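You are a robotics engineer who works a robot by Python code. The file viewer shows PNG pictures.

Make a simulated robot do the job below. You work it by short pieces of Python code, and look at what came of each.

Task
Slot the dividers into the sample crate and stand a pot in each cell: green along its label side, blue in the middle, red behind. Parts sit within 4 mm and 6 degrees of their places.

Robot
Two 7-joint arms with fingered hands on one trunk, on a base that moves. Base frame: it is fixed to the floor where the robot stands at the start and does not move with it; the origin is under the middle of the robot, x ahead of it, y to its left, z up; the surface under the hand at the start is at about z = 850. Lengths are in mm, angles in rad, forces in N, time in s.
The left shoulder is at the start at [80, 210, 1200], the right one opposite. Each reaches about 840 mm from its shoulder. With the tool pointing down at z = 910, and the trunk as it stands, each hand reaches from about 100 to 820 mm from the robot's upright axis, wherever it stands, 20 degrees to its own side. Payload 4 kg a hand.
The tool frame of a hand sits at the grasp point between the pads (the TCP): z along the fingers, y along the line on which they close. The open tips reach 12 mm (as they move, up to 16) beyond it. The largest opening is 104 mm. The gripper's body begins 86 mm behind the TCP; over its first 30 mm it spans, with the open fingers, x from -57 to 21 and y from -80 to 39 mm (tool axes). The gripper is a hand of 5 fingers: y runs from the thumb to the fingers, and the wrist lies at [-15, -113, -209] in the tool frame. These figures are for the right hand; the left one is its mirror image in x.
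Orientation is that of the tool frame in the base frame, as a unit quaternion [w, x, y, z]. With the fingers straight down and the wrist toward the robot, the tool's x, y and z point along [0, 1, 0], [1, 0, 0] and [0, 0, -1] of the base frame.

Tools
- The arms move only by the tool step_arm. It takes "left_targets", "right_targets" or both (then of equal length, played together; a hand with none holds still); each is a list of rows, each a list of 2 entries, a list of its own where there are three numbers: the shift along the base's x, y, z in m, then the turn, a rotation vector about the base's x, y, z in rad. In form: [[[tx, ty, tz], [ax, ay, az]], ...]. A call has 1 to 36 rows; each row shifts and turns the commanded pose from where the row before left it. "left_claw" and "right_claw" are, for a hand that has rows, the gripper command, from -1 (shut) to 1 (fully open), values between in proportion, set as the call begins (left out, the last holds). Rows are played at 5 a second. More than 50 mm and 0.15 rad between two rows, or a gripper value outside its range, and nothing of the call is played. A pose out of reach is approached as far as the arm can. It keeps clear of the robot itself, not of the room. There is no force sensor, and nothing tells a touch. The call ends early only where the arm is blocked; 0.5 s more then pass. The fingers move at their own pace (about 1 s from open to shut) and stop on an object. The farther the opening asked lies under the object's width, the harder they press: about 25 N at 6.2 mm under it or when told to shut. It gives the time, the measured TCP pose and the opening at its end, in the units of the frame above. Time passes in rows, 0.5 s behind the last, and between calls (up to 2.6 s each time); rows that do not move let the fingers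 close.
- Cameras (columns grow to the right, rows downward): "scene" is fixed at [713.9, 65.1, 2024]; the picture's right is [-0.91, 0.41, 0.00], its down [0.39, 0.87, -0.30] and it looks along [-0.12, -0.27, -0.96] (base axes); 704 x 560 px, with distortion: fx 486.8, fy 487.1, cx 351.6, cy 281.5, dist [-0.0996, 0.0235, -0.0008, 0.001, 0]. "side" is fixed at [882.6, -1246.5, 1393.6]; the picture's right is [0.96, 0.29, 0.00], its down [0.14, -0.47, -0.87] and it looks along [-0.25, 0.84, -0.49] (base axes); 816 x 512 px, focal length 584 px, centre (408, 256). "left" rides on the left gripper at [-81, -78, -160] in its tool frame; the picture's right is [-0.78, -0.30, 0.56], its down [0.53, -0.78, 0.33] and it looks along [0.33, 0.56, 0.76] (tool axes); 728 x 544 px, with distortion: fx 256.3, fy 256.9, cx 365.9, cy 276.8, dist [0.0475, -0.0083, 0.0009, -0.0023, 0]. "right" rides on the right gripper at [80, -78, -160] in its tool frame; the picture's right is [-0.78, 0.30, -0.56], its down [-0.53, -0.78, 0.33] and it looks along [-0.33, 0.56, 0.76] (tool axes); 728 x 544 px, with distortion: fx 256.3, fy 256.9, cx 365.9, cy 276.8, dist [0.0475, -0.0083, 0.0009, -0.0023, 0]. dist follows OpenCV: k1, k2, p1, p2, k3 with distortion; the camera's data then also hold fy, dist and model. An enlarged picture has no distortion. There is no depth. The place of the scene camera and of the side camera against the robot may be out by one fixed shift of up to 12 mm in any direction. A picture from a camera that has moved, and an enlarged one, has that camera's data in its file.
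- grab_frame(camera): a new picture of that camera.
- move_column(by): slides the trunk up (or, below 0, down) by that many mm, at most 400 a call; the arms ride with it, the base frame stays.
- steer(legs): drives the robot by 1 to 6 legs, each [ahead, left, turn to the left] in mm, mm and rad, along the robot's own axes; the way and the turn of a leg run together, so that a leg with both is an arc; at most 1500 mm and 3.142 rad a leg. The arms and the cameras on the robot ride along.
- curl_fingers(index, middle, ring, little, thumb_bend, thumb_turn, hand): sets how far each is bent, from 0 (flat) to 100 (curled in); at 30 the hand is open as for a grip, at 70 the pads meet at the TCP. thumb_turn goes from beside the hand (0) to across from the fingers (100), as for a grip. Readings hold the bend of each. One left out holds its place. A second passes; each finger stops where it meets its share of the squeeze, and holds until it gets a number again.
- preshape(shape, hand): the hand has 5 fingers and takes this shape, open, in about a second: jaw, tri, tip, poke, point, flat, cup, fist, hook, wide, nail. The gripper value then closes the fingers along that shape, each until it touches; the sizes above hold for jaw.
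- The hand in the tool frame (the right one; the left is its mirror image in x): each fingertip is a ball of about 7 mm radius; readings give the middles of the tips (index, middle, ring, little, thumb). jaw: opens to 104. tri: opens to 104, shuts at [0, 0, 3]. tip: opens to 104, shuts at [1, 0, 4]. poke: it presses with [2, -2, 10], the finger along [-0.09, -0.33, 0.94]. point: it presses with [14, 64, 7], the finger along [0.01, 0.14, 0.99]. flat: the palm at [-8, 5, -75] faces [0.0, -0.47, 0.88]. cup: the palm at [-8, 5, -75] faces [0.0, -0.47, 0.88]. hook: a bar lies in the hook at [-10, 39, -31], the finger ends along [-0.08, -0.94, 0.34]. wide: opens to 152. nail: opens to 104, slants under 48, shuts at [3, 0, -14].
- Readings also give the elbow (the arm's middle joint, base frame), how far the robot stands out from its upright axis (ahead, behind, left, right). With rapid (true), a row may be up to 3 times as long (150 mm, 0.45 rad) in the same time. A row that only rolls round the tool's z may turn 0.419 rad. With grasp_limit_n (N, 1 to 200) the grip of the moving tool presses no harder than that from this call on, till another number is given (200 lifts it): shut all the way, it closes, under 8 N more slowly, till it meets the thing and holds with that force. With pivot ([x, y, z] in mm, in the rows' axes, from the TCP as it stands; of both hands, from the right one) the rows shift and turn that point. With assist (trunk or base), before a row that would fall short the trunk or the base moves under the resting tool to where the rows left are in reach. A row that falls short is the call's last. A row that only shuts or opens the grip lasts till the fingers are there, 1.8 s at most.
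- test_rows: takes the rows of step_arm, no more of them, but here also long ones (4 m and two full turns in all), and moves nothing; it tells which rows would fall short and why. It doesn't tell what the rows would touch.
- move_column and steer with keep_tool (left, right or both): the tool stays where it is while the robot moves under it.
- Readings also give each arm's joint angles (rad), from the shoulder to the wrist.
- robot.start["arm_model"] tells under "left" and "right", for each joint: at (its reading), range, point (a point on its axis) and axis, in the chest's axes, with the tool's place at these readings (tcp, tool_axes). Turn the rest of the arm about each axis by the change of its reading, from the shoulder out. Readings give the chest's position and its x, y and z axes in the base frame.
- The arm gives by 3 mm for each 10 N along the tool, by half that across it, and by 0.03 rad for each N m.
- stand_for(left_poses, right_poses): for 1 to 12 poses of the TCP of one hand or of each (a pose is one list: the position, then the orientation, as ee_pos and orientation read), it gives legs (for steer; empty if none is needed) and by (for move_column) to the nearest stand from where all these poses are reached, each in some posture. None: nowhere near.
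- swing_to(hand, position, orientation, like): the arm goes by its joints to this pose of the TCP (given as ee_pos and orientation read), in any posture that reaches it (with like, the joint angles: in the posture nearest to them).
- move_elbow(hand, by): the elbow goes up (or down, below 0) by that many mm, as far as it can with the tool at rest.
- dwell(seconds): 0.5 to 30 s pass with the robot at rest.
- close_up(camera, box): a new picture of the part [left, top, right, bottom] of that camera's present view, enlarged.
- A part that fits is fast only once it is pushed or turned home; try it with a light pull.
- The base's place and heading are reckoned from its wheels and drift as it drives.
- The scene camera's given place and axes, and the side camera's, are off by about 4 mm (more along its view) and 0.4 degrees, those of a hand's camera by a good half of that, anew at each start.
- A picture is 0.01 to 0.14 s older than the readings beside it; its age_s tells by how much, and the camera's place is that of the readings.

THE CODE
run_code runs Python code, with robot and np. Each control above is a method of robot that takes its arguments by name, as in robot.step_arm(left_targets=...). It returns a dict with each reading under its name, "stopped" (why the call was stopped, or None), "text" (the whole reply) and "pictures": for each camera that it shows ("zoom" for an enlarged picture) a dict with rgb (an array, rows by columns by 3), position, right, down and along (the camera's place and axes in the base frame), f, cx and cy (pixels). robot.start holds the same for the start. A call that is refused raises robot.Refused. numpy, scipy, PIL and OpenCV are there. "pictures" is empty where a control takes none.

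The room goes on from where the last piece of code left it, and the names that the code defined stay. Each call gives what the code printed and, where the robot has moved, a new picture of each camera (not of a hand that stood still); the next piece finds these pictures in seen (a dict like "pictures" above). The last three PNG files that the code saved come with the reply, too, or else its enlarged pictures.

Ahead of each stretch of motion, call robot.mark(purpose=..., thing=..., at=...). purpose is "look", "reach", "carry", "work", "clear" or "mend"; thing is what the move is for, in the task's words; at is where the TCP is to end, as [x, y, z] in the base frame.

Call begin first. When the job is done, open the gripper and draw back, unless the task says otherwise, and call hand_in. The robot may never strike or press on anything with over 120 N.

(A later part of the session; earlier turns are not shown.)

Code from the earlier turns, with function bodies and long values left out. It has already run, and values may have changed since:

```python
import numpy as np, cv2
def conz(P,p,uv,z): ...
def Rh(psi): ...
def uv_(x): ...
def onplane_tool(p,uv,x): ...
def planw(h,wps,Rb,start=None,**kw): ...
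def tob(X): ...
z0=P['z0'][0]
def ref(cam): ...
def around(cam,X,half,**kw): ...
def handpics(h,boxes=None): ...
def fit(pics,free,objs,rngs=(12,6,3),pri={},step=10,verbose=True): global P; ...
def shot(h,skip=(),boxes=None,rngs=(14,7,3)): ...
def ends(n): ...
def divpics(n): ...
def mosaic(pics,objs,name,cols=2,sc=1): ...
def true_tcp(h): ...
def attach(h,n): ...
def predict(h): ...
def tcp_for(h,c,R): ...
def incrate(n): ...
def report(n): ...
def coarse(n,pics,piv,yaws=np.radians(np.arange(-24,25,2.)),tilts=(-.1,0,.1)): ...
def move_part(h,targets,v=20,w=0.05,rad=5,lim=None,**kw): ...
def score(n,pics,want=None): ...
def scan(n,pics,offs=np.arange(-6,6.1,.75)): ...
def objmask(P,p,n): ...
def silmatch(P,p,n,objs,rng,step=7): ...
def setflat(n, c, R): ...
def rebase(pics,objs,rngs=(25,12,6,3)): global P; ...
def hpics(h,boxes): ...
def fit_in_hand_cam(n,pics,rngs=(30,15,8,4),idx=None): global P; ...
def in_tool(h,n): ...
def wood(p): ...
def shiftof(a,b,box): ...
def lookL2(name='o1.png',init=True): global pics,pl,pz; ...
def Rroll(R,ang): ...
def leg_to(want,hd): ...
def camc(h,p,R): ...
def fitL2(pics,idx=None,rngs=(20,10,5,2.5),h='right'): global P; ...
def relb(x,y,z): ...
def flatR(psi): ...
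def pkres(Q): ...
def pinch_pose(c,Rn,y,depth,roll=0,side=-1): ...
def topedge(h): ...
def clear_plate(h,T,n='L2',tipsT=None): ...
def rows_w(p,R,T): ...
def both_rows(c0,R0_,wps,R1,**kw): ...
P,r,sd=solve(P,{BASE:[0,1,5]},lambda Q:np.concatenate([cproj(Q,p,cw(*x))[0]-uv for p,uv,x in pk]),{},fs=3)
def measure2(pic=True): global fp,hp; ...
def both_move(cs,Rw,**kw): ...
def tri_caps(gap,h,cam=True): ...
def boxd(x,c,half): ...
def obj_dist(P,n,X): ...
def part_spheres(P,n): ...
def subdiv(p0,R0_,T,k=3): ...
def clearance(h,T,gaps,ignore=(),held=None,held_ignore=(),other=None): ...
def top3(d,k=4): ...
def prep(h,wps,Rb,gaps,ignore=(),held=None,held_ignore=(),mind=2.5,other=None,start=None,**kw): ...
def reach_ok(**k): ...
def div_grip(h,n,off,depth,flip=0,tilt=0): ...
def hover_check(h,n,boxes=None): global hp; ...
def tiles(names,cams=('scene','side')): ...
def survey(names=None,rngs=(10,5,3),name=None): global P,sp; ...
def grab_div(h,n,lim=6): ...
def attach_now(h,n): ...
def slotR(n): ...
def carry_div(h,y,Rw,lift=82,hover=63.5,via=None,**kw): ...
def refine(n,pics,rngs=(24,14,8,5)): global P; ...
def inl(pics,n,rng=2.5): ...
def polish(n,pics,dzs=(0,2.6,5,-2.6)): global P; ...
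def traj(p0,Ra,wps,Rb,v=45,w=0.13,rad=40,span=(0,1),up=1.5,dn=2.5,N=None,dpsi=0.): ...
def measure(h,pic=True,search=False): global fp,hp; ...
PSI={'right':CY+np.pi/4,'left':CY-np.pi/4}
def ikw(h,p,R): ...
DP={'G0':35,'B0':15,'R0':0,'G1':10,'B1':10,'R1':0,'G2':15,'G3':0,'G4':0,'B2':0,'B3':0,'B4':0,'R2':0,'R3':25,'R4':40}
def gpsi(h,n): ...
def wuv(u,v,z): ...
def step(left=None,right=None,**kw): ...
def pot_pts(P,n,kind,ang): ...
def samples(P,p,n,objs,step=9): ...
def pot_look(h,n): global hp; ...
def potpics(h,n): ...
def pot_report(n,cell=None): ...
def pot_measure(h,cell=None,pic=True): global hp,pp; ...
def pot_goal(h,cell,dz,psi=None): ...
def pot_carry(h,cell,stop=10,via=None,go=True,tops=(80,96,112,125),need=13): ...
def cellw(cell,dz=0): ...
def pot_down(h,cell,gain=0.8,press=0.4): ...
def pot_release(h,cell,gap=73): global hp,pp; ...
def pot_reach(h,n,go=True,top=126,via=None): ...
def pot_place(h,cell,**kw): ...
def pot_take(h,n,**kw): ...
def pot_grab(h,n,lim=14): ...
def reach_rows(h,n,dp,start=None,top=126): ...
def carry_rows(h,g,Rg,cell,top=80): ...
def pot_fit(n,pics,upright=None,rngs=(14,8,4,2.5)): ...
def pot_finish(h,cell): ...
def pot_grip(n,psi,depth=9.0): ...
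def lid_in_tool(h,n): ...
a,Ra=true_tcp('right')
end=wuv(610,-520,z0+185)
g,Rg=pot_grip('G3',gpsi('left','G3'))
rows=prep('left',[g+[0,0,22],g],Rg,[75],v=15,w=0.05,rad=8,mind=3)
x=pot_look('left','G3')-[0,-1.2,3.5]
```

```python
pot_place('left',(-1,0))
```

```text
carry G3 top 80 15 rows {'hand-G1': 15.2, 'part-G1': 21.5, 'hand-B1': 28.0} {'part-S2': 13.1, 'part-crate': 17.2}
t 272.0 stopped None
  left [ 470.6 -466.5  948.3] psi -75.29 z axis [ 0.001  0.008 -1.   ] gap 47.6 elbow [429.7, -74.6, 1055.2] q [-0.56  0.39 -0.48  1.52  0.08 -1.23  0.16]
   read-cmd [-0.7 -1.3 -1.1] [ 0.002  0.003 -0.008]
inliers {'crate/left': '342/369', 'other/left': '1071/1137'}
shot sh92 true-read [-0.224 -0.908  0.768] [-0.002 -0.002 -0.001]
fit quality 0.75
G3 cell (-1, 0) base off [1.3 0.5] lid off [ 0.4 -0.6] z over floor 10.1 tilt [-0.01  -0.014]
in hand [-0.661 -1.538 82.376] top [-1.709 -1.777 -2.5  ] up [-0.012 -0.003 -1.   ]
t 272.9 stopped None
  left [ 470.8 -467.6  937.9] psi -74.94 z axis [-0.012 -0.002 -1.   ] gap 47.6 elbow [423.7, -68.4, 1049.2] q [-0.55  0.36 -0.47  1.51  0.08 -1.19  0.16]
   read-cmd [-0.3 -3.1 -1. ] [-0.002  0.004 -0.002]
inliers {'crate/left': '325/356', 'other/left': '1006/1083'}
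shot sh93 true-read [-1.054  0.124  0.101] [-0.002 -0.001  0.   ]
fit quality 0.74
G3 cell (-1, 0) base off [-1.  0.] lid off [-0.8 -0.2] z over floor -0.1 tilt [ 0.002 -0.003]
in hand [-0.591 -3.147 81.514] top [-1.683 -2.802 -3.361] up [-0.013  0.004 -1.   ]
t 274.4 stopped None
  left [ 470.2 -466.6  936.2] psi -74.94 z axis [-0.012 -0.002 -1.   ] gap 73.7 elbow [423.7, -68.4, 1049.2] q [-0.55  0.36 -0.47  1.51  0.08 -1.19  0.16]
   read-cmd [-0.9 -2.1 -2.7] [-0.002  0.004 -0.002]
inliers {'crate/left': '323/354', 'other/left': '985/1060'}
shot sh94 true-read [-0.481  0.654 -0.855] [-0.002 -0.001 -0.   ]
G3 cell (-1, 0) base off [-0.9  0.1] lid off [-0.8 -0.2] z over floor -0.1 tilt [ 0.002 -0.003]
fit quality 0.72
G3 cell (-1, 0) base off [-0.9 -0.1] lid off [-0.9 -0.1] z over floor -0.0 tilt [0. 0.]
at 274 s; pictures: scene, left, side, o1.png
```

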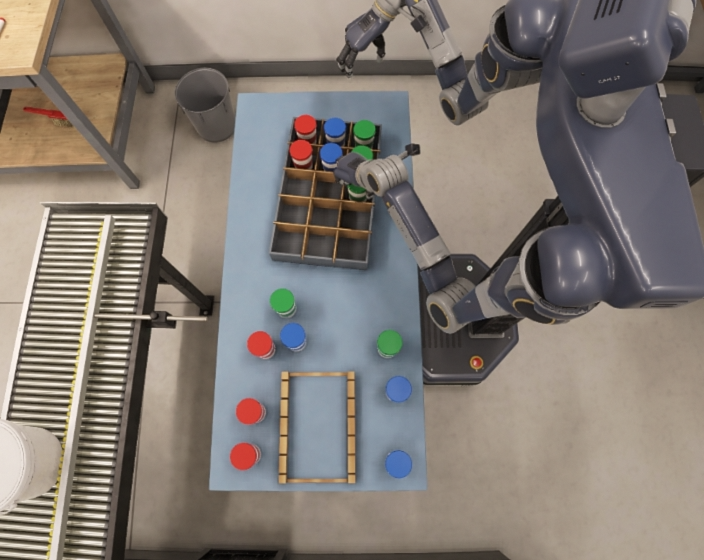

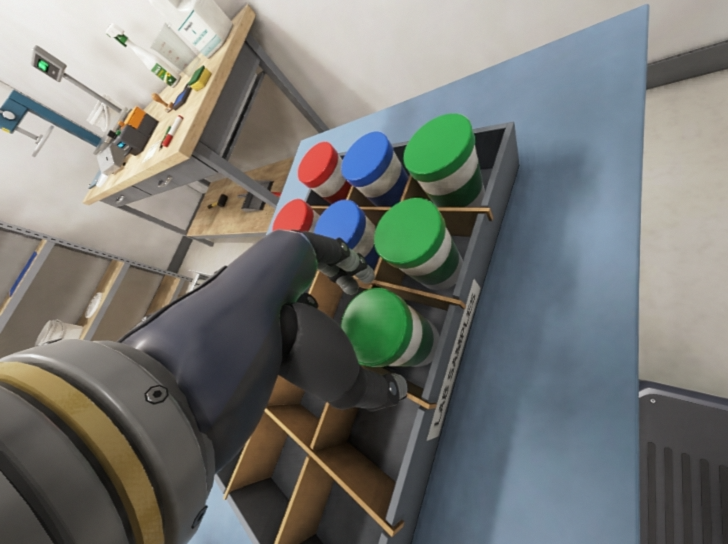

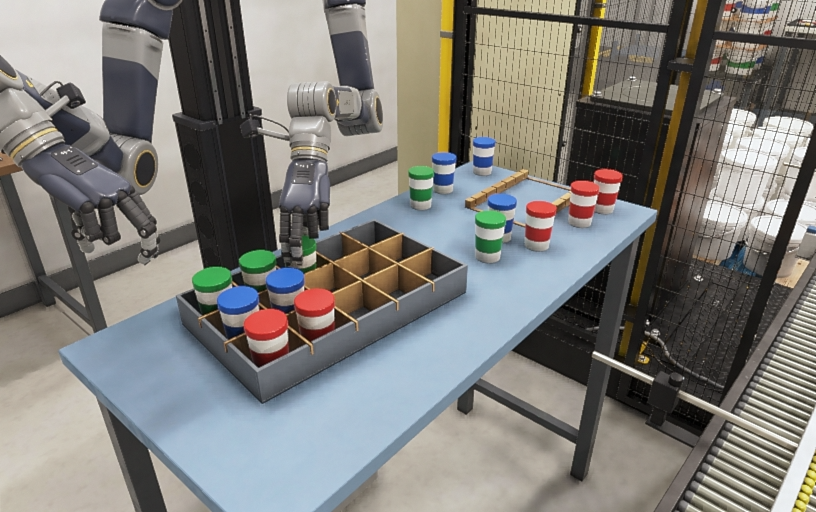

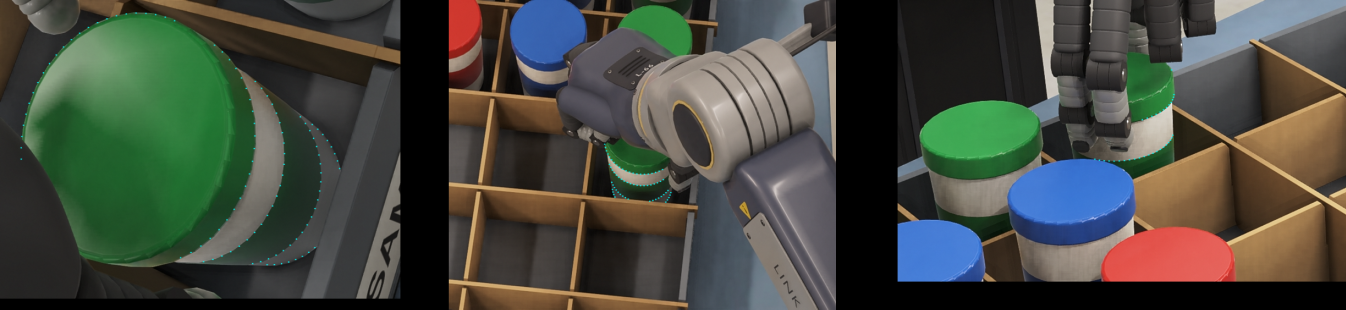

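```python
pot_take('left','G2')
pot_place('left',(-1,1))
for dp in(-30,-15,0,10,20):
    g,Rg=pot_grip('B2',PSI['left']+np.radians(dp)); print(dp,top3(clearance('left',[(g+[0,0,z],Rg) for z in(0,10,25)],[75,55],ignore=['B2']),2))
```

```text
G2:0.0mm q0.94/285
left 14 rows; clearance {'hand-G3': 7.1, 'hand-G2': 7.4, 'hand-G1': 12.3, 'hand-B1': 19.8}
t 277.5 stopped None
  left [ 753.8 -260.8  932.8] psi -55.09 z axis [ 0.001  0.003 -1.   ] gap 73.7 elbow [448.4, -26.8, 1046.9] q [ 0.06  0.35 -0.12  1.47  0.34 -1.25 -0.5 ]
   read-cmd [-2.7 -2.1 -1.7] [-0.002 -0.001 -0.003]
G2:0.3mm q0.94/108
inliers {'crate/left': '358/364', 'other/left': '749/856'}
shot sh95 true-read [ 0.263  0.313 -1.014] [-0.002  0.002  0.001]
G2 lid middle in tool [ 1.1 -1.1  4.3] (want 0,0.5,3.3)
t 279.4 stopped None
  left [ 753.8 -261.1  932.8] psi -55.09 z axis [ 0.001  0.003 -1.   ] gap 47.9 elbow [448.4, -26.8, 1046.9] q [ 0.06  0.35 -0.12  1.47  0.34 -1.25 -0.5 ]
   read-cmd [-2.7 -2.4 -1.7] [-0.002 -0.001 -0.003]
  tips [[-9.2, 31.7, 4.1], [8.8, 30.7, 3.5], [-0.1, -33.8, 2.4]]
inliers {'crate/left': '357/365', 'other/left': '552/666'}
shot sh96 true-read [ 0.359  0.384 -1.05 ] [-0.002  0.001  0.001]
fit quality 0.74
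G2 at [802.8  59.1] z 0.0 tilt [ 0.003 -0.001]
in hand [ 0.943 -1.616 80.162] top [ 1.014 -1.351 -4.72 ] up [ 0.001  0.003 -1.   ]
carry G2 top 80 14 rows {'hand-G3': 13.5, 'part-G3': 21.7, 'hand-B2': 27.5} {'part-S3': 13.8, 'part-L2': 15.5}
t 282.6 stopped None
  left [ 507.4 -399.8  945.8] psi -75.07 z axis [-0.001 -0.004 -1.   ] gap 47.4 elbow [399.8, -22.4, 1041.2] q [-0.38  0.19 -0.42  1.73  0.14 -1.25 -0.08]
   read-cmd [-1.4 -2.6 -3.7] [-0.005  0.005 -0.002]
inliers {'crate/left': '410/431', 'other/left': '1275/1345'}
shot sh97 true-read [-0.909  0.686 -0.382] [-0.001 -0.001 -0.001]
fit quality 0.71
G2 cell (-1, 1) base off [-1.8 -1.5] lid off [-0.6 -0.6] z over floor 9.2 tilt [0.014 0.011]
in hand [-1.001 -1.57  79.589] top [ 0.318 -0.998 -5.281] up [ 0.016  0.007 -1.   ]
t 283.7 stopped None
  left [ 508.8 -398.3  937.3] psi -75.18 z axis [ 0.014 -0.    -1.   ] gap 47.4 elbow [398.3, -17.5, 1040.8] q [-0.38  0.18 -0.42  1.71  0.11 -1.22 -0.08]
   read-cmd [-0.5 -1.4 -2.6] [-0.003  0.003 -0.004]
inliers {'crate/left': '417/436', 'other/left': '1239/1312'}
shot sh98 true-read [ 0.248  0.307 -1.049] [-0.001 -0.001 -0.001]
fit quality 0.71
G2 cell (-1, 1) base off [-0.7  0.6] lid off [-0.5  0.6] z over floor 0.1 tilt [ 0.002 -0.   ]
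in hand [-2.802 -1.888 79.457] top [-1.436 -1.347 -5.413] up [ 0.016  0.006 -1.   ]
t 285.2 stopped None
  left [ 508.9 -398.4  937.8] psi -75.18 z axis [ 0.016  0.    -1.   ] gap 74.2 elbow [398.3, -17.5, 1040.8] q [-0.38  0.18 -0.42  1.71  0.11 -1.22 -0.08]
   read-cmd [-0.4 -1.5 -2.1] [-0.003  0.001 -0.004]
inliers {'crate/left': '417/434', 'other/left': '1221/1301'}
shot sh99 true-read [ 0.144  0.325 -1.115] [-0.001 -0.001 -0.001]
G2 cell (-1, 1) base off [-0.7  0.7] lid off [-0.5  0.5] z over floor -0.1 tilt [ 0.002 -0.002]
fit quality 0.69
G2 cell (-1, 1) base off [-0.6  0.6] lid off [-0.6  0.6] z over floor -0.0 tilt [0. 0.]
-30 {'hand-R2': 26.0, 'hand-rack': 49.4}
-15 {'hand-R2': 25.8, 'hand-rack': 51.2}
0 {'hand-R2': 24.6, 'hand-rack': 54.7}
10 {'hand-R2': 17.1, 'hand-rack': 58.1}
20 {'hand-R2': 9.1, 'hand-rack': 62.5}
at 285 s; pictures: scene, left, side, o1.png
```

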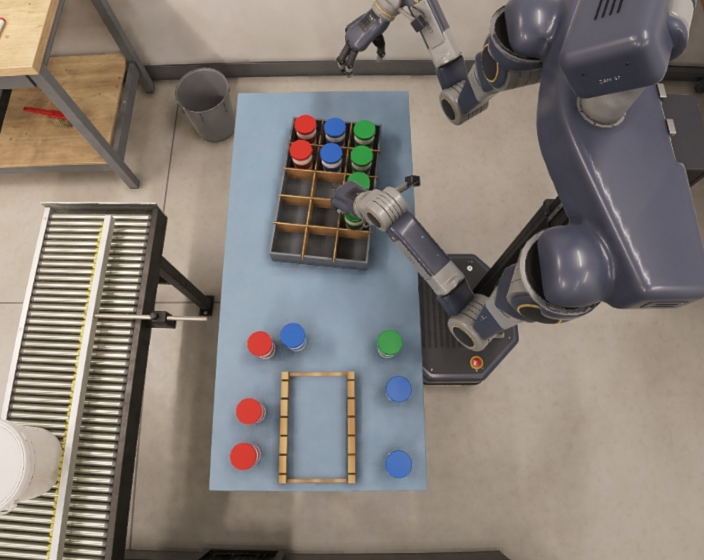

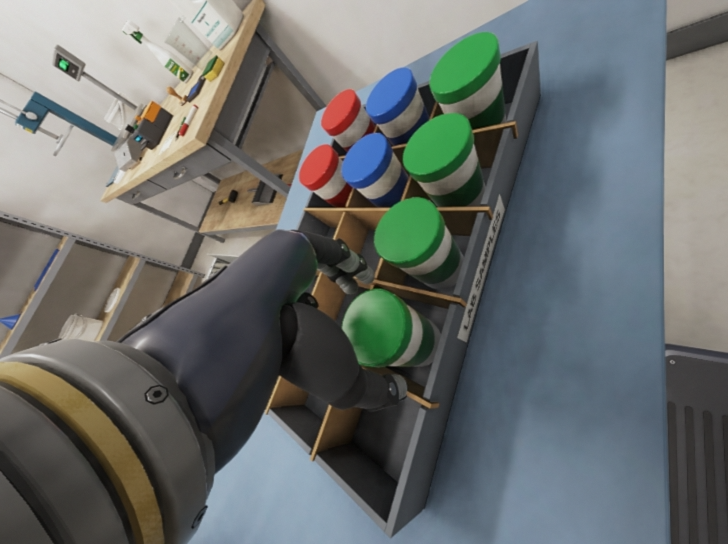

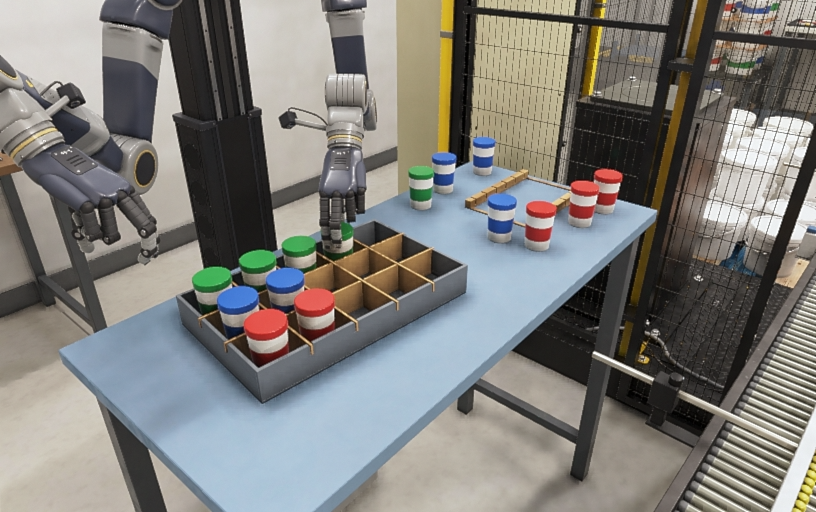

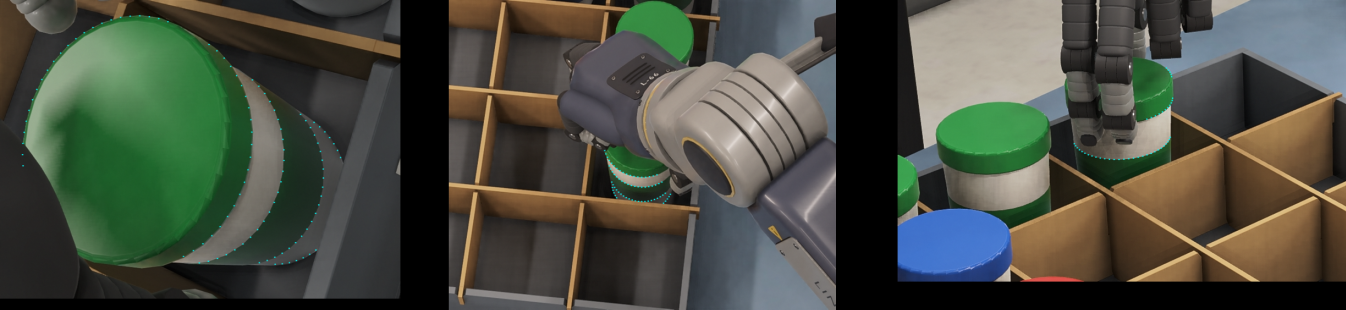

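```python
pot_take('left','B2')
pot_place('left',(0,0))
```

```text
B2:0.1mm q0.94/275
left 13 rows; clearance {'hand-G2': 7.1, 'hand-B2': 7.4, 'hand-G3': 12.8, 'hand-S2': 22.4}
t 288.4 stopped None
  left [ 761.9 -175.   932.9] psi -74.94 z axis [-0.006  0.001 -1.   ] gap 74.3 elbow [462.3, -14.2, 1053.5] q [ 0.26  0.39 -0.01  1.41  0.59 -1.52 -1.09]
   read-cmd [-1.  -2.3 -1.3] [-0.003  0.005 -0.003]
B2:0.4mm q0.96/111
inliers {'crate/left': '300/308', 'other/left': '642/688'}
shot sh100 true-read [0.616 1.194 0.411] [-0.003 -0.001 -0.001]
B2 lid middle in tool [ 0.2 -1.5  5.9] (want 0,0.5,3.3)
t 290.4 stopped None
  left [ 761.8 -175.2  933.2] psi -75.05 z axis [-0.006  0.001 -1.   ] gap 47.7 elbow [462.3, -14.2, 1053.5] q [ 0.26  0.39 -0.01  1.41  0.59 -1.52 -1.09]
   read-cmd [-1.1 -2.5 -1. ] [-0.003  0.005 -0.005]
  tips [[-8.6, 29.6, 4.1], [8.8, 31.7, 4.3], [0.2, -34.5, 2.9]]
inliers {'crate/left': '303/310', 'other/left': '433/480'}
shot sh101 true-read [0.718 1.039 0.463] [-0.002 -0.001 -0.001]
fit quality 0.79
B2 at [775.9 142. ] z 0.0 tilt [ 0.002 -0.003]
in hand [ 0.948 -1.919 82.094] top [ 0.476 -1.631 -2.786] up [-0.006  0.003 -1.   ]
carry B2 top 80 18 rows {'hand-B1': 12.7, 'part-B1': 20.5, 'part-R2': 21.1} {'part-S2': 13.0, 'part-L1': 16.4}
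t 294.5 stopped None
  left [ 535.6 -506.8  947.7] psi -74.94 z axis [-0.001 -0.008 -1.   ] gap 47.3 elbow [452.0, -109.5, 1069.1] q [-0.55  0.55 -0.37  1.28  0.18 -1.14  0.02]
   read-cmd [-0.6 -2.  -1.6] [-0.009  0.001 -0.004]
inliers {'crate/left': '218/271', 'other/left': '1571/1745'}
shot sh102 true-read [-0.585  1.054  0.617] [ 0.    -0.    -0.001]
fit quality 0.79
B2 cell (0, 0) base off [1.4 1.1] lid off [1.3 0.4] z over floor 9.9 tilt [-0.001 -0.008]
in hand [ 3.074 -1.383 81.739] top [ 2.343 -0.317 -3.134] up [-0.009  0.013 -1.   ]
t 295.8 stopped None
  left [ 535.7 -505.3  938.5] psi -74.83 z axis [-0.001 -0.008 -1.   ] gap 47.7 elbow [451.9, -104.8, 1071.2] q [-0.55  0.53 -0.37  1.27  0.18 -1.11  0.02]
   read-cmd [ 0.6 -0.7 -0.4] [-0.004 -0.003 -0.002]
inliers {'crate/left': '206/270', 'other/left': '1484/1682'}
shot sh103 true-read [-1.263  0.437 -1.116] [-0.001  0.001 -0.   ]
fit quality 0.79
B2 cell (0, 0) base off [-0.5  0.8] lid off [-0.3  0.8] z over floor -0.0 tilt [0.003 0.   ]
in hand [ 1.959 -1.545 80.782] top [ 1.797 -0.681 -4.096] up [-0.002  0.01  -1.   ]
t 297.3 stopped None
  left [ 534.2 -505.7  936.3] psi -74.83 z axis [-0.001 -0.006 -1.   ] gap 73.7 elbow [451.9, -104.8, 1071.2] q [-0.55  0.53 -0.37  1.27  0.18 -1.11  0.02]
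   read-cmd [-0.9 -1.1 -2.6] [-0.002 -0.003 -0.002]
inliers {'crate/left': '194/260', 'other/left': '1475/1659'}
shot sh104 true-read [-1.301  0.508 -1.012] [-0.001  0.001 -0.   ]
B2 cell (0, 0) base off [-0.5  0.8] lid off [-0.3  0.8] z over floor -0.0 tilt [ 0.002 -0.001]
fit quality 0.76
B2 cell (0, 0) base off [-0.4  0.8] lid off [-0.4  0.8] z over floor -0.0 tilt [0. 0.]
at 297 s; pictures: scene, left, side, o1.png
```

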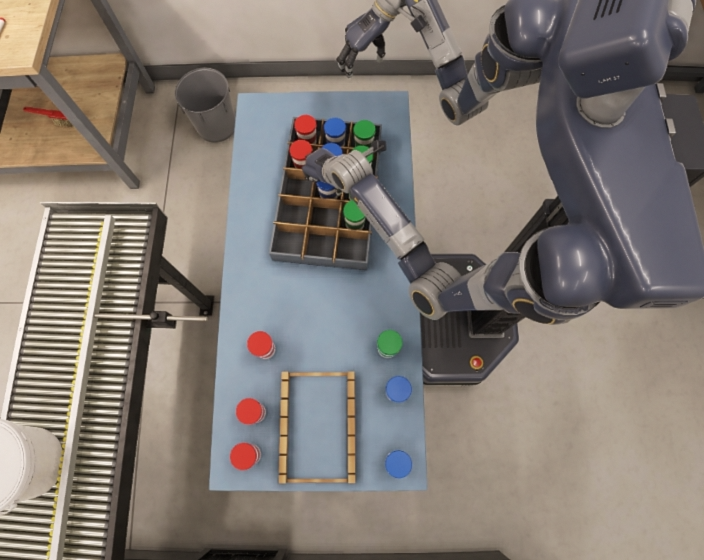

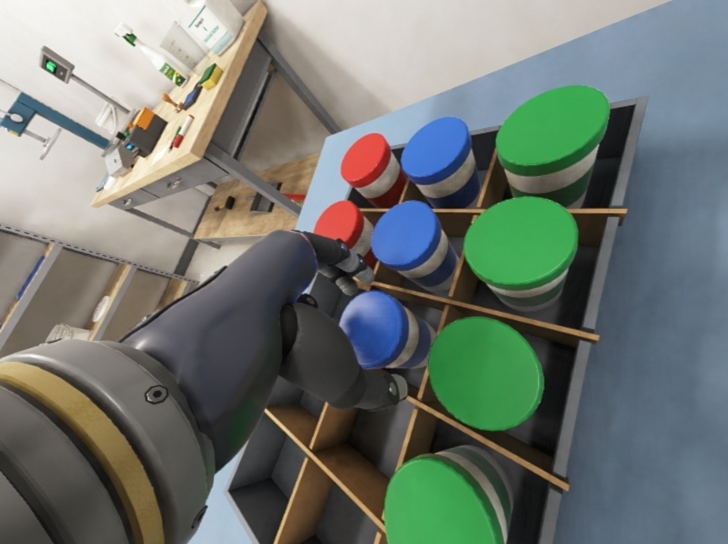

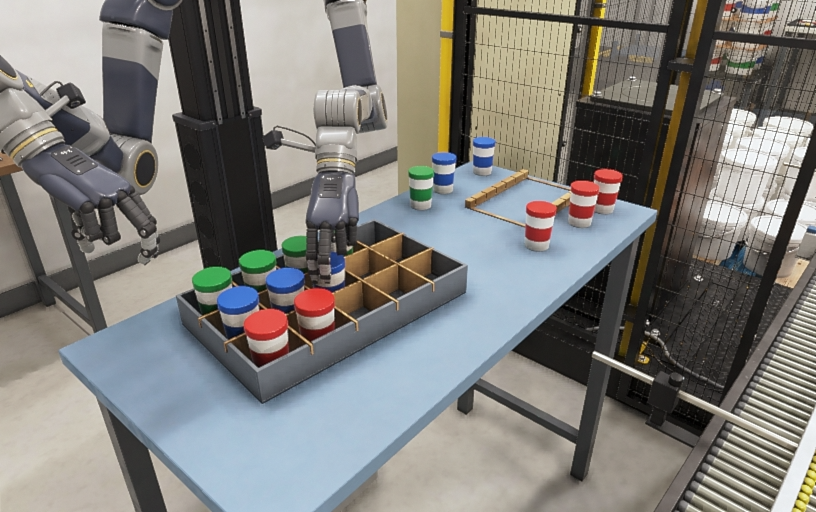

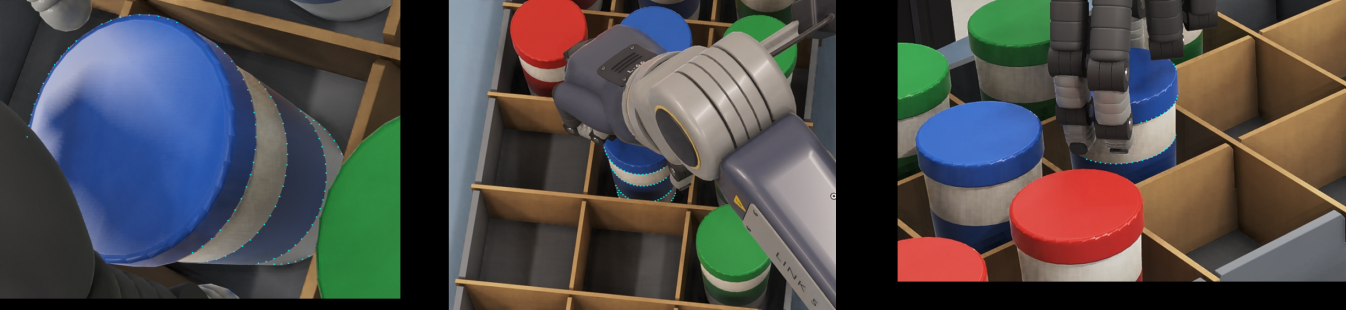

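```python
pot_take('left','R2')
pot_place('left',(1,0))
```

```text
R2:0.0mm q0.95/281
left 16 rows; clearance {'hand-B1': 7.3, 'hand-R2': 7.4, 'hand-B2': 8.0, 'hand-G3': 16.2}
t 300.9 stopped None
  left [ 842.2 -187.3  932.2] psi -74.94 z axis [-0.006  0.003 -1.   ] gap 73.7 elbow [533.7, -18.4, 1086.4] q [ 0.28  0.66 -0.05  1.03  0.62 -1.41 -1.15]
   read-cmd [ 0.8 -1.4 -2.4] [ 0.001  0.004 -0.   ]
R2:0.2mm q0.96/136
inliers {'crate/left': '193/204', 'other/left': '370/403'}
shot sh105 true-read [0.527 0.087 0.394] [-0.004  0.001 -0.001]
R2 lid middle in tool [-3.1 -2.9  5.2] (want 0,0.5,3.3)
t 302.8 stopped None
  left [ 842.2 -187.3  932.3] psi -74.94 z axis [-0.006  0.003 -1.   ] gap 47.5 elbow [533.8, -18.2, 1089.6] q [ 0.28  0.66 -0.05  1.03  0.62 -1.41 -1.14]
   read-cmd [ 0.8 -1.4 -2.3] [ 0.001  0.004 -0.   ]
  tips [[-9.2, 31.5, 3.9], [7.8, 28.9, 3.8], [0.0, -34.8, 4.0]]
inliers {'crate/left': '191/203', 'other/left': '167/192'}
shot sh106 true-read [0.355 0.123 0.447] [-0.004  0.    -0.001]
fit quality 0.72
R2 at [850.7 160.4] z 0.0 tilt [ 0.004 -0.003]
in hand [-2.917 -2.966 81.189] top [-3.43  -2.673 -3.691] up [-0.006  0.003 -1.   ]
carry R2 top 80 18 rows {'hand-R1': 17.0, 'part-R1': 22.2, 'part-B2': 22.5} {'part-S2': 13.4, 'part-L1': 18.4}
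t 307.0 stopped None
  left [ 606.1 -545.1  946.9] psi -74.94 z axis [-0.004 -0.003 -1.   ] gap 47.4 elbow [482.0, -151.4, 1109.1] q [-0.54  0.76 -0.3   0.94  0.3  -1.03 -0.14]
   read-cmd [-0.4 -0.9 -2.7] [-0.001  0.004  0.001]
inliers {'crate/left': '117/128', 'other/left': '1595/1870'}
shot sh107 true-read [-1.457  0.584 -0.44 ] [-0.002  0.003  0.001]
fit quality 0.73
R2 cell (1, 0) base off [-0.9 -2.2] lid off [-0.5 -1.4] z over floor 9.7 tilt [0.004 0.01 ]
in hand [-2.557 -0.5   80.166] top [-2.331 -0.558 -4.716] up [ 0.003 -0.001 -1.   ]
t 307.9 stopped None
  left [ 607.2 -544.9  937.2] psi -75.07 z axis [ 0.001 -0.006 -1.   ] gap 47.4 elbow [482.0, -148.8, 1105.1] q [-0.54  0.75 -0.3   0.92  0.29 -1.   -0.14]
   read-cmd [-0.5 -1.3 -2.4] [-0.009  0.006 -0.002]
inliers {'crate/left': '109/121', 'other/left': '1523/1799'}
shot sh108 true-read [-0.295 -0.277 -0.391] [-0.002  0.     0.   ]
fit quality 0.72
R2 cell (1, 0) base off [ 0.4 -1. ] lid off [ 0.2 -0.4] z over floor 0.1 tilt [-0.001  0.007]
in hand [-3.291 -2.023 80.044] top [-3.102 -1.888 -4.838] up [ 0.002  0.002 -1.   ]
t 309.4 stopped None
  left [ 607.3 -544.7  937.3] psi -75.05 z axis [ 0.003  0.006 -1.   ] gap 74.2 elbow [484.7, -153.5, 1107.0] q [-0.54  0.76 -0.3   0.92  0.28 -1.01 -0.14]
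   read-cmd [-0.4 -1.1 -2.3] [ 0.003  0.004 -0.001]
inliers {'crate/left': '111/123', 'other/left': '1518/1788'}
shot sh109 true-read [-1.085 -0.213 -0.722] [-0.001  0.001  0.   ]
R2 cell (1, 0) base off [ 0.2 -0.5] lid off [ 0.5 -0.5] z over floor -0.1 tilt [0.003 0.001]
fit quality 0.62
R2 cell (1, 0) base off [ 0.4 -0.5] lid off [ 0.4 -0.5] z over floor -0.0 tilt [0. 0.]
at 309 s; pictures: scene, left, side, o1.png
```

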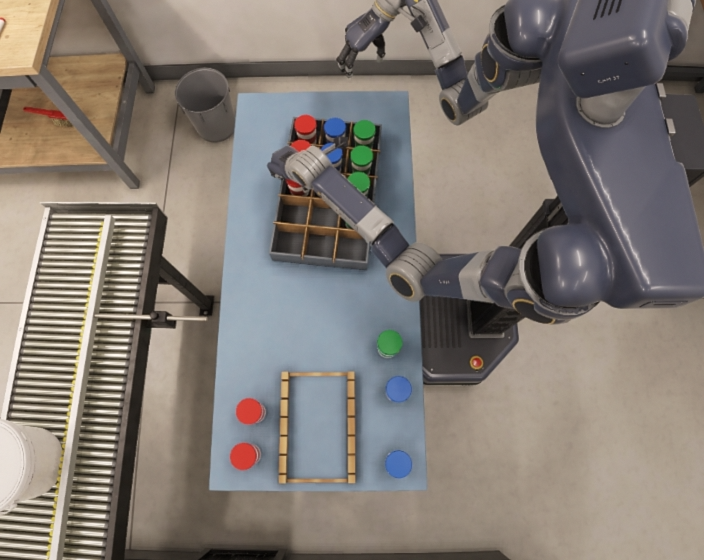

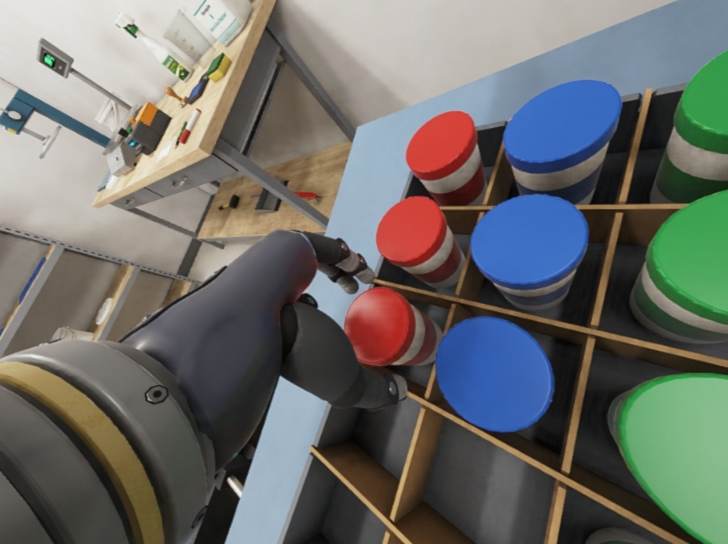

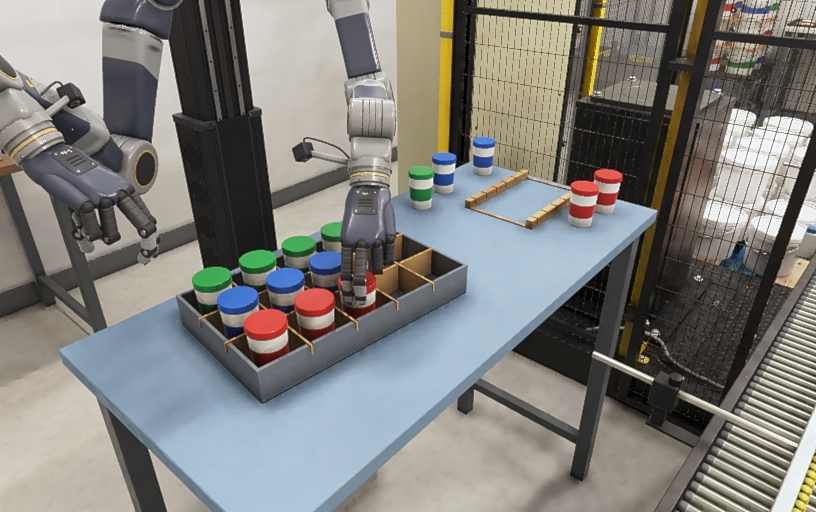

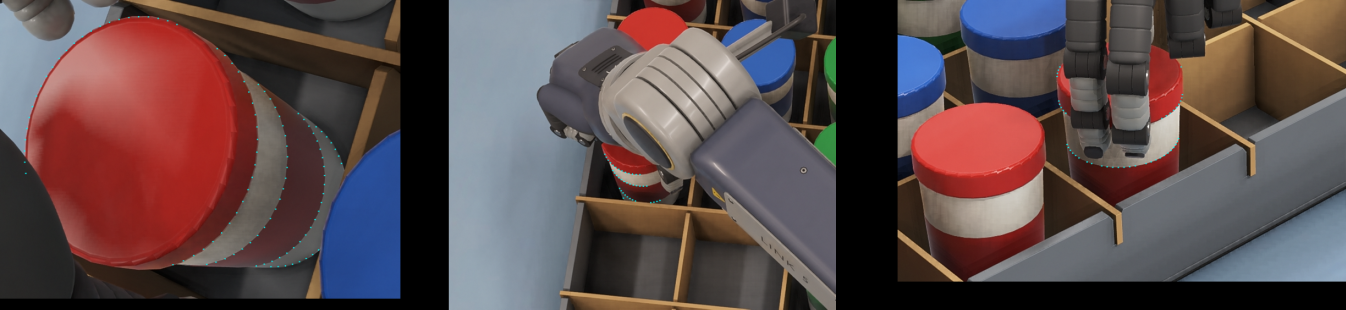

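```python
print('fence foot',[uv_(conz(P,ref('scene'),np.array([u]),0)[0] if np.ndim(conz(P,ref('scene'),np.array([u]),0))>1 else conz(P,ref('scene'),np.array([u]),0)).round(0) for u in([260.,552.],[400.,553.],[520.,552.])])
for n,cell in(('G4',(-1,2)),('B3',(0,1)),('B4',(0,2)),('R3',(1,1)),('R4',(1,2))):
    for dp in(0,15,30,45):
        r1,g,Rg=reach_rows('left',n,dp); r2=carry_rows('left',g,Rg,cell)
        print(n,dp,len(r1),len(r2),'%.0f'%ikw('left',g,Rg)[1],top3(clearance('left',[(g,Rg)],[75],ignore=[n]),1),robot.test_rows(left_targets=(r1+r2)[:36])['text'].split('\n')[0][:130])
```

```text
fence foot [array([1000.,  810.]), array([464., 812.]), array([  1., 820.])]
G4 0 17 14 273 {'hand-B3': 32.3} every row is in reach
G4 15 17 14 254 {'hand-B3': 42.4} every row is in reach
G4 30 17 14 237 {'hand-B3': 45.9} every row is in reach
G4 45 17 16 226 {'hand-B3': 42.5} every row is in reach
B3 0 19 19 323 {'hand-G4': 26.7} every row is in reach
B3 15 19 19 301 {'hand-G4': 34.6} every row is in reach
B3 30 19 19 280 {'hand-G4': 45.0} every row is in reach
B3 45 19 19 260 {'hand-G4': 56.7} every row is in reach
B4 0 23 21 447 {'hand-rack': 64.6} every row is in reach
B4 15 23 21 425 {'hand-rack': 59.9} every row is in reach
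B4 30 23 21 400 {'hand-rack': 57.3} every row is in reach
B4 45 23 21 375 {'hand-rack': 57.0} every row is in reach
R3 0 19 20 571 {'hand-R4': 33.0} every row is in reach
R3 15 19 20 544 {'hand-R4': 38.9} every row is in reach
R3 30 19 20 519 {'hand-R4': 35.5} every row is in reach
R3 45 19 20 499 {'hand-R4': 34.4} every row is in reach
R4 0 22 21 599 {'hand-R3': 24.9} left hand would fall short: row 19, 20, 21 (row 19: joint 4 at its end (1 is at the shoulder); short by 8.0 mm and 0.0 rad; anothe
R4 15 22 21 599 {'hand-R3': 35.4} every row is in reach
R4 30 22 21 573 {'hand-R3': 47.1} every row is in reach
R4 45 22 21 549 {'hand-rack': 46.1} every row is in reach
at 309 s; pictures: scene, side
```

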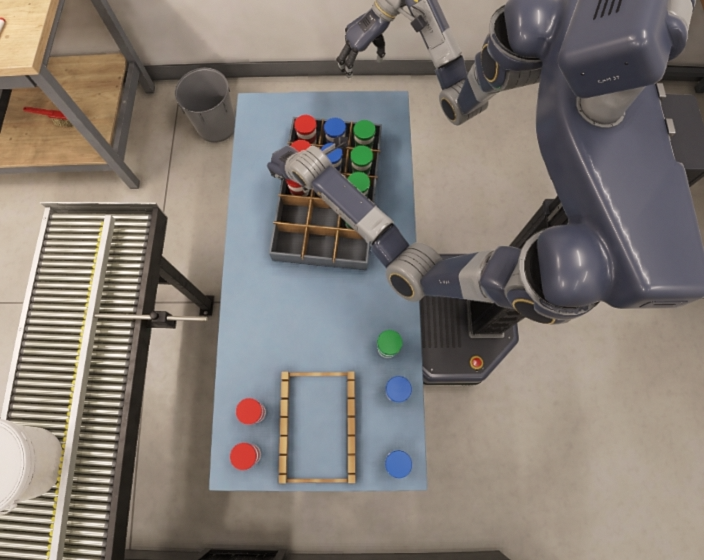

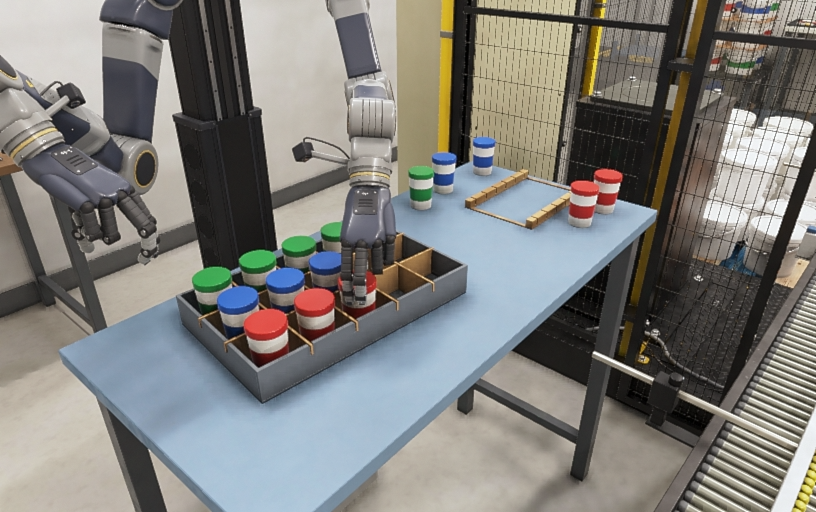

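```python
DP.update(R3=25,R4=42,G4=5,B3=15,B4=30)
pot_take('left','R3')
pot_place('left',(1,1))
```

```text
R3:0.1mm q0.91/271
left 19 rows; clearance {'hand-R2': 7.3, 'hand-R3': 7.4, 'hand-R1': 12.8, 'hand-B2': 21.3}
t 313.7 stopped None
  left [917.8 -54.9 932.3] psi -50.27 z axis [ 0.004 -0.001 -1.   ] gap 74.4 elbow [555.9, 8.6, 1103.5] q [ 0.47  0.75  0.06  0.88  0.51 -1.28 -1.05]
   read-cmd [ 0.5 -0.8 -1.6] [-0.     0.001 -0.005]
R3:0.2mm q0.92/157
inliers {'other/left': '296/301'}
shot sh110 true-read [ 0.726  1.602 -0.419] [-0.005  0.001 -0.002]
R3 lid middle in tool [-3.3 -1.5  4.4] (want 0,0.5,3.3)
t 316.4 stopped None
  left [916.9 -56.9 933.2] psi -50.27 z axis [ 0.002  0.001 -1.   ] gap 47.4 elbow [556.0, 9.1, 1102.3] q [ 0.47  0.75  0.06  0.89  0.51 -1.28 -1.05]
   read-cmd [-0.4 -2.8 -0.7] [ 0.001  0.004 -0.005]
  tips [[-8.8, 28.9, 3.8], [8.9, 29.5, 4.1], [-1.2, -34.8, 3.2]]
inliers {'other/left': '97/109'}
shot sh111 true-read [ 1.064 -0.207  0.693] [ 0.    -0.001 -0.001]
fit quality 0.68
R3 at [868.  309.9] z 0.6 tilt [ 0.001 -0.005]
in hand [-1.86  -4.164 81.759] top [-2.046 -3.85  -3.123] up [-0.002  0.004 -1.   ]
carry R3 top 80 20 rows {'hand-R2': 15.7, 'part-R2': 22.4, 'hand-crate': 31.1} {'part-S3': 13.2, 'part-L1': 18.3}
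t 321.5 stopped None
  left [ 645.1 -478.   946.8] psi -74.71 z axis [-0.005 -0.009 -1.   ] gap 46.6 elbow [485.9, -105.5, 1084.3] q [-0.37  0.62 -0.27  1.15  0.34 -1.12 -0.29]
   read-cmd [-0.  -1.6 -1.6] [-0.003  0.006 -0.001]
inliers {'crate/left': '145/165', 'other/left': '1810/2111'}
shot sh112 true-read [-0.258 -0.248  0.328] [-0.003  0.001 -0.   ]
fit quality 0.67
R3 cell (1, 1) base off [-1.1 -1.4] lid off [-0.1 -0.3] z over floor 10.5 tilt [0.012 0.013]
in hand [-2.708 -3.271 80.048] top [-1.979 -2.559 -4.829] up [ 0.009  0.008 -1.   ]
t 322.6 stopped None
  left [ 645.1 -477.7  936. ] psi -74.71 z axis [ 0.011 -0.005 -1.   ] gap 46.7 elbow [481.5, -107.6, 1080.8] q [-0.38  0.61 -0.28  1.13  0.33 -1.09 -0.29]
   read-cmd [-0.5 -1.4 -1.6] [-0.003  0.004 -0.001]
inliers {'crate/left': '119/138', 'other/left': '1710/2004'}
shot sh113 true-read [-0.556  0.846  1.063] [-0.002  0.    -0.001]
fit quality 0.71
R3 cell (1, 1) base off [ 1.1 -0.7] lid off [ 0.7 -1. ] z over floor 0.2 tilt [-0.005 -0.004]
in hand [-2.088 -0.722 80.268] top [-1.894 -0.021 -4.612] up [ 0.002  0.008 -1.   ]
t 324.1 stopped None
  left [ 644.9 -479.7  936.4] psi -74.71 z axis [ 0.011 -0.005 -1.   ] gap 74.7 elbow [481.1, -104.7, 1083.1] q [-0.38  0.61 -0.28  1.13  0.33 -1.09 -0.29]
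   read-cmd [-0.7 -3.4 -1.2] [-0.003  0.004 -0.001]
inliers {'crate/left': '115/140', 'other/left': '1721/2002'}
shot sh114 true-read [ 0.892 -0.777 -0.239] [-0.002  0.001 -0.   ]
R3 cell (1, 1) base off [ 1.  -0.9] lid off [ 1.2 -0.9] z over floor -0.1 tilt [ 0.002 -0.   ]
fit quality 0.62
R3 cell (1, 1) base off [ 1.1 -0.9] lid off [ 1.1 -0.9] z over floor -0.0 tilt [0. 0.]
at 324 s; pictures: scene, left, side, o1.png
```

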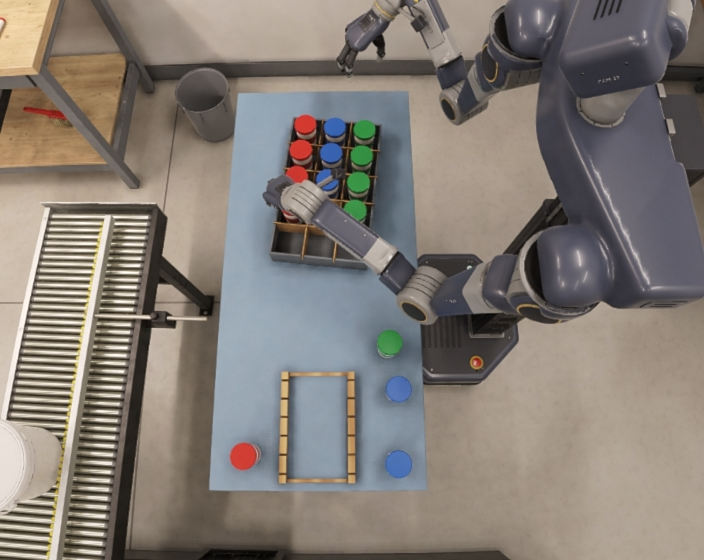

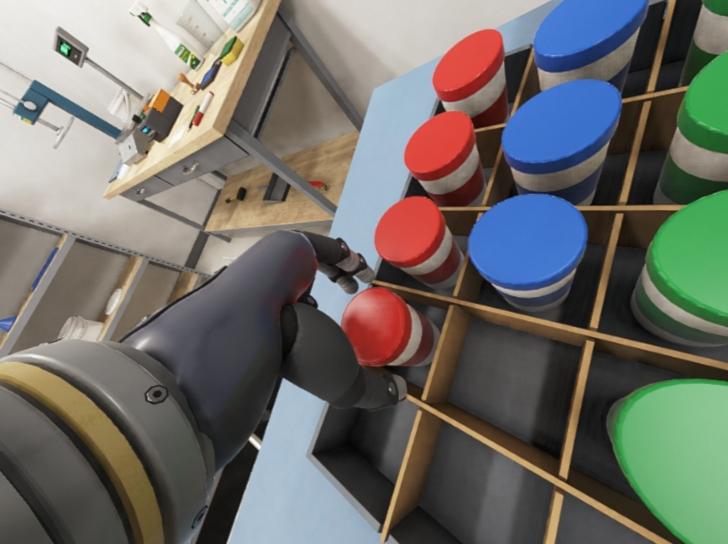

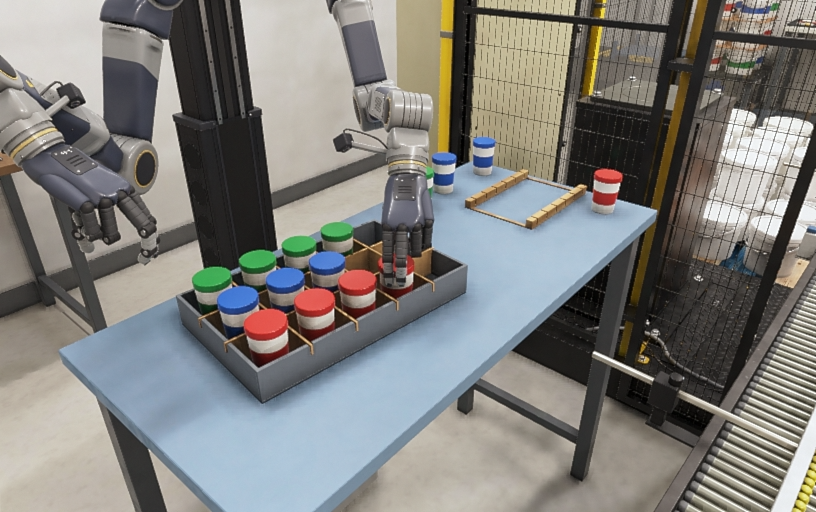

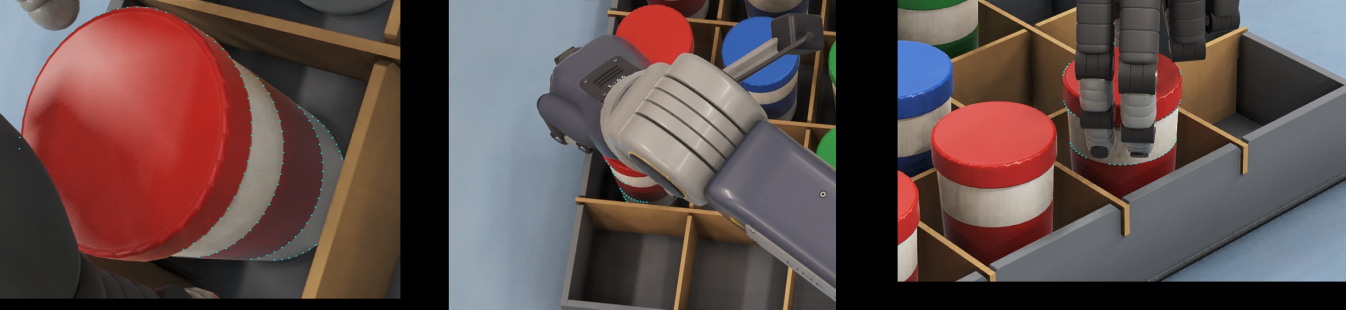

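```python
pot_take('left','B3')
pot_place('left',(0,1),via=[wuv(668,190,0)])
```

```text
B3:0.0mm q0.84/194
left 18 rows; clearance {'hand-R3': 4.8, 'hand-B3': 7.4, 'hand-R2': 12.5, 'hand-S2': 22.0}
t 328.2 stopped None
  left [592.9  36.2 931.5] psi -60.20 z axis [-0.002 -0.001 -1.   ] gap 74.8 elbow [312.1, -14.3, 1041.8] q [ 0.5  -0.13  0.52  1.95  0.74 -1.82 -1.46]
   read-cmd [-0.2 -0.9 -0.9] [-0.006  0.005 -0.003]
B3:0.5mm q0.96/109
inliers {'crate/left': '130/147', 'other/left': '693/712'}
shot sh115 true-read [-1.303  2.327 -0.021] [-0.001  0.003  0.   ]
B3 lid middle in tool [-1.1  4.   4. ] (want 0,0.5,3.3)
Traceback (most recent call last):
  File "code142", line 2, in <module>
    pot_take('left','B3')
    ~~~~~~~~^^^^^^^^^^^^^
  File "code123", line 10, in pot_take
    x=pot_reach(h,n,**kw); assert abs(x[0])<3.5 and abs(x[1])<4.5 and abs(x[2])<3,'off the lid %s'%x
                                  ^^^^^^^^^^^^^^^^^^^^^^^^^^^^^^^^^^^^^^^^^^^^^^^
AssertionError: off the lid [-1.083  4.825  0.535]
at 328 s; pictures: scene, left, side, 1362_zoom.png, 1363_zoom.png, 1364_zoom.png
```

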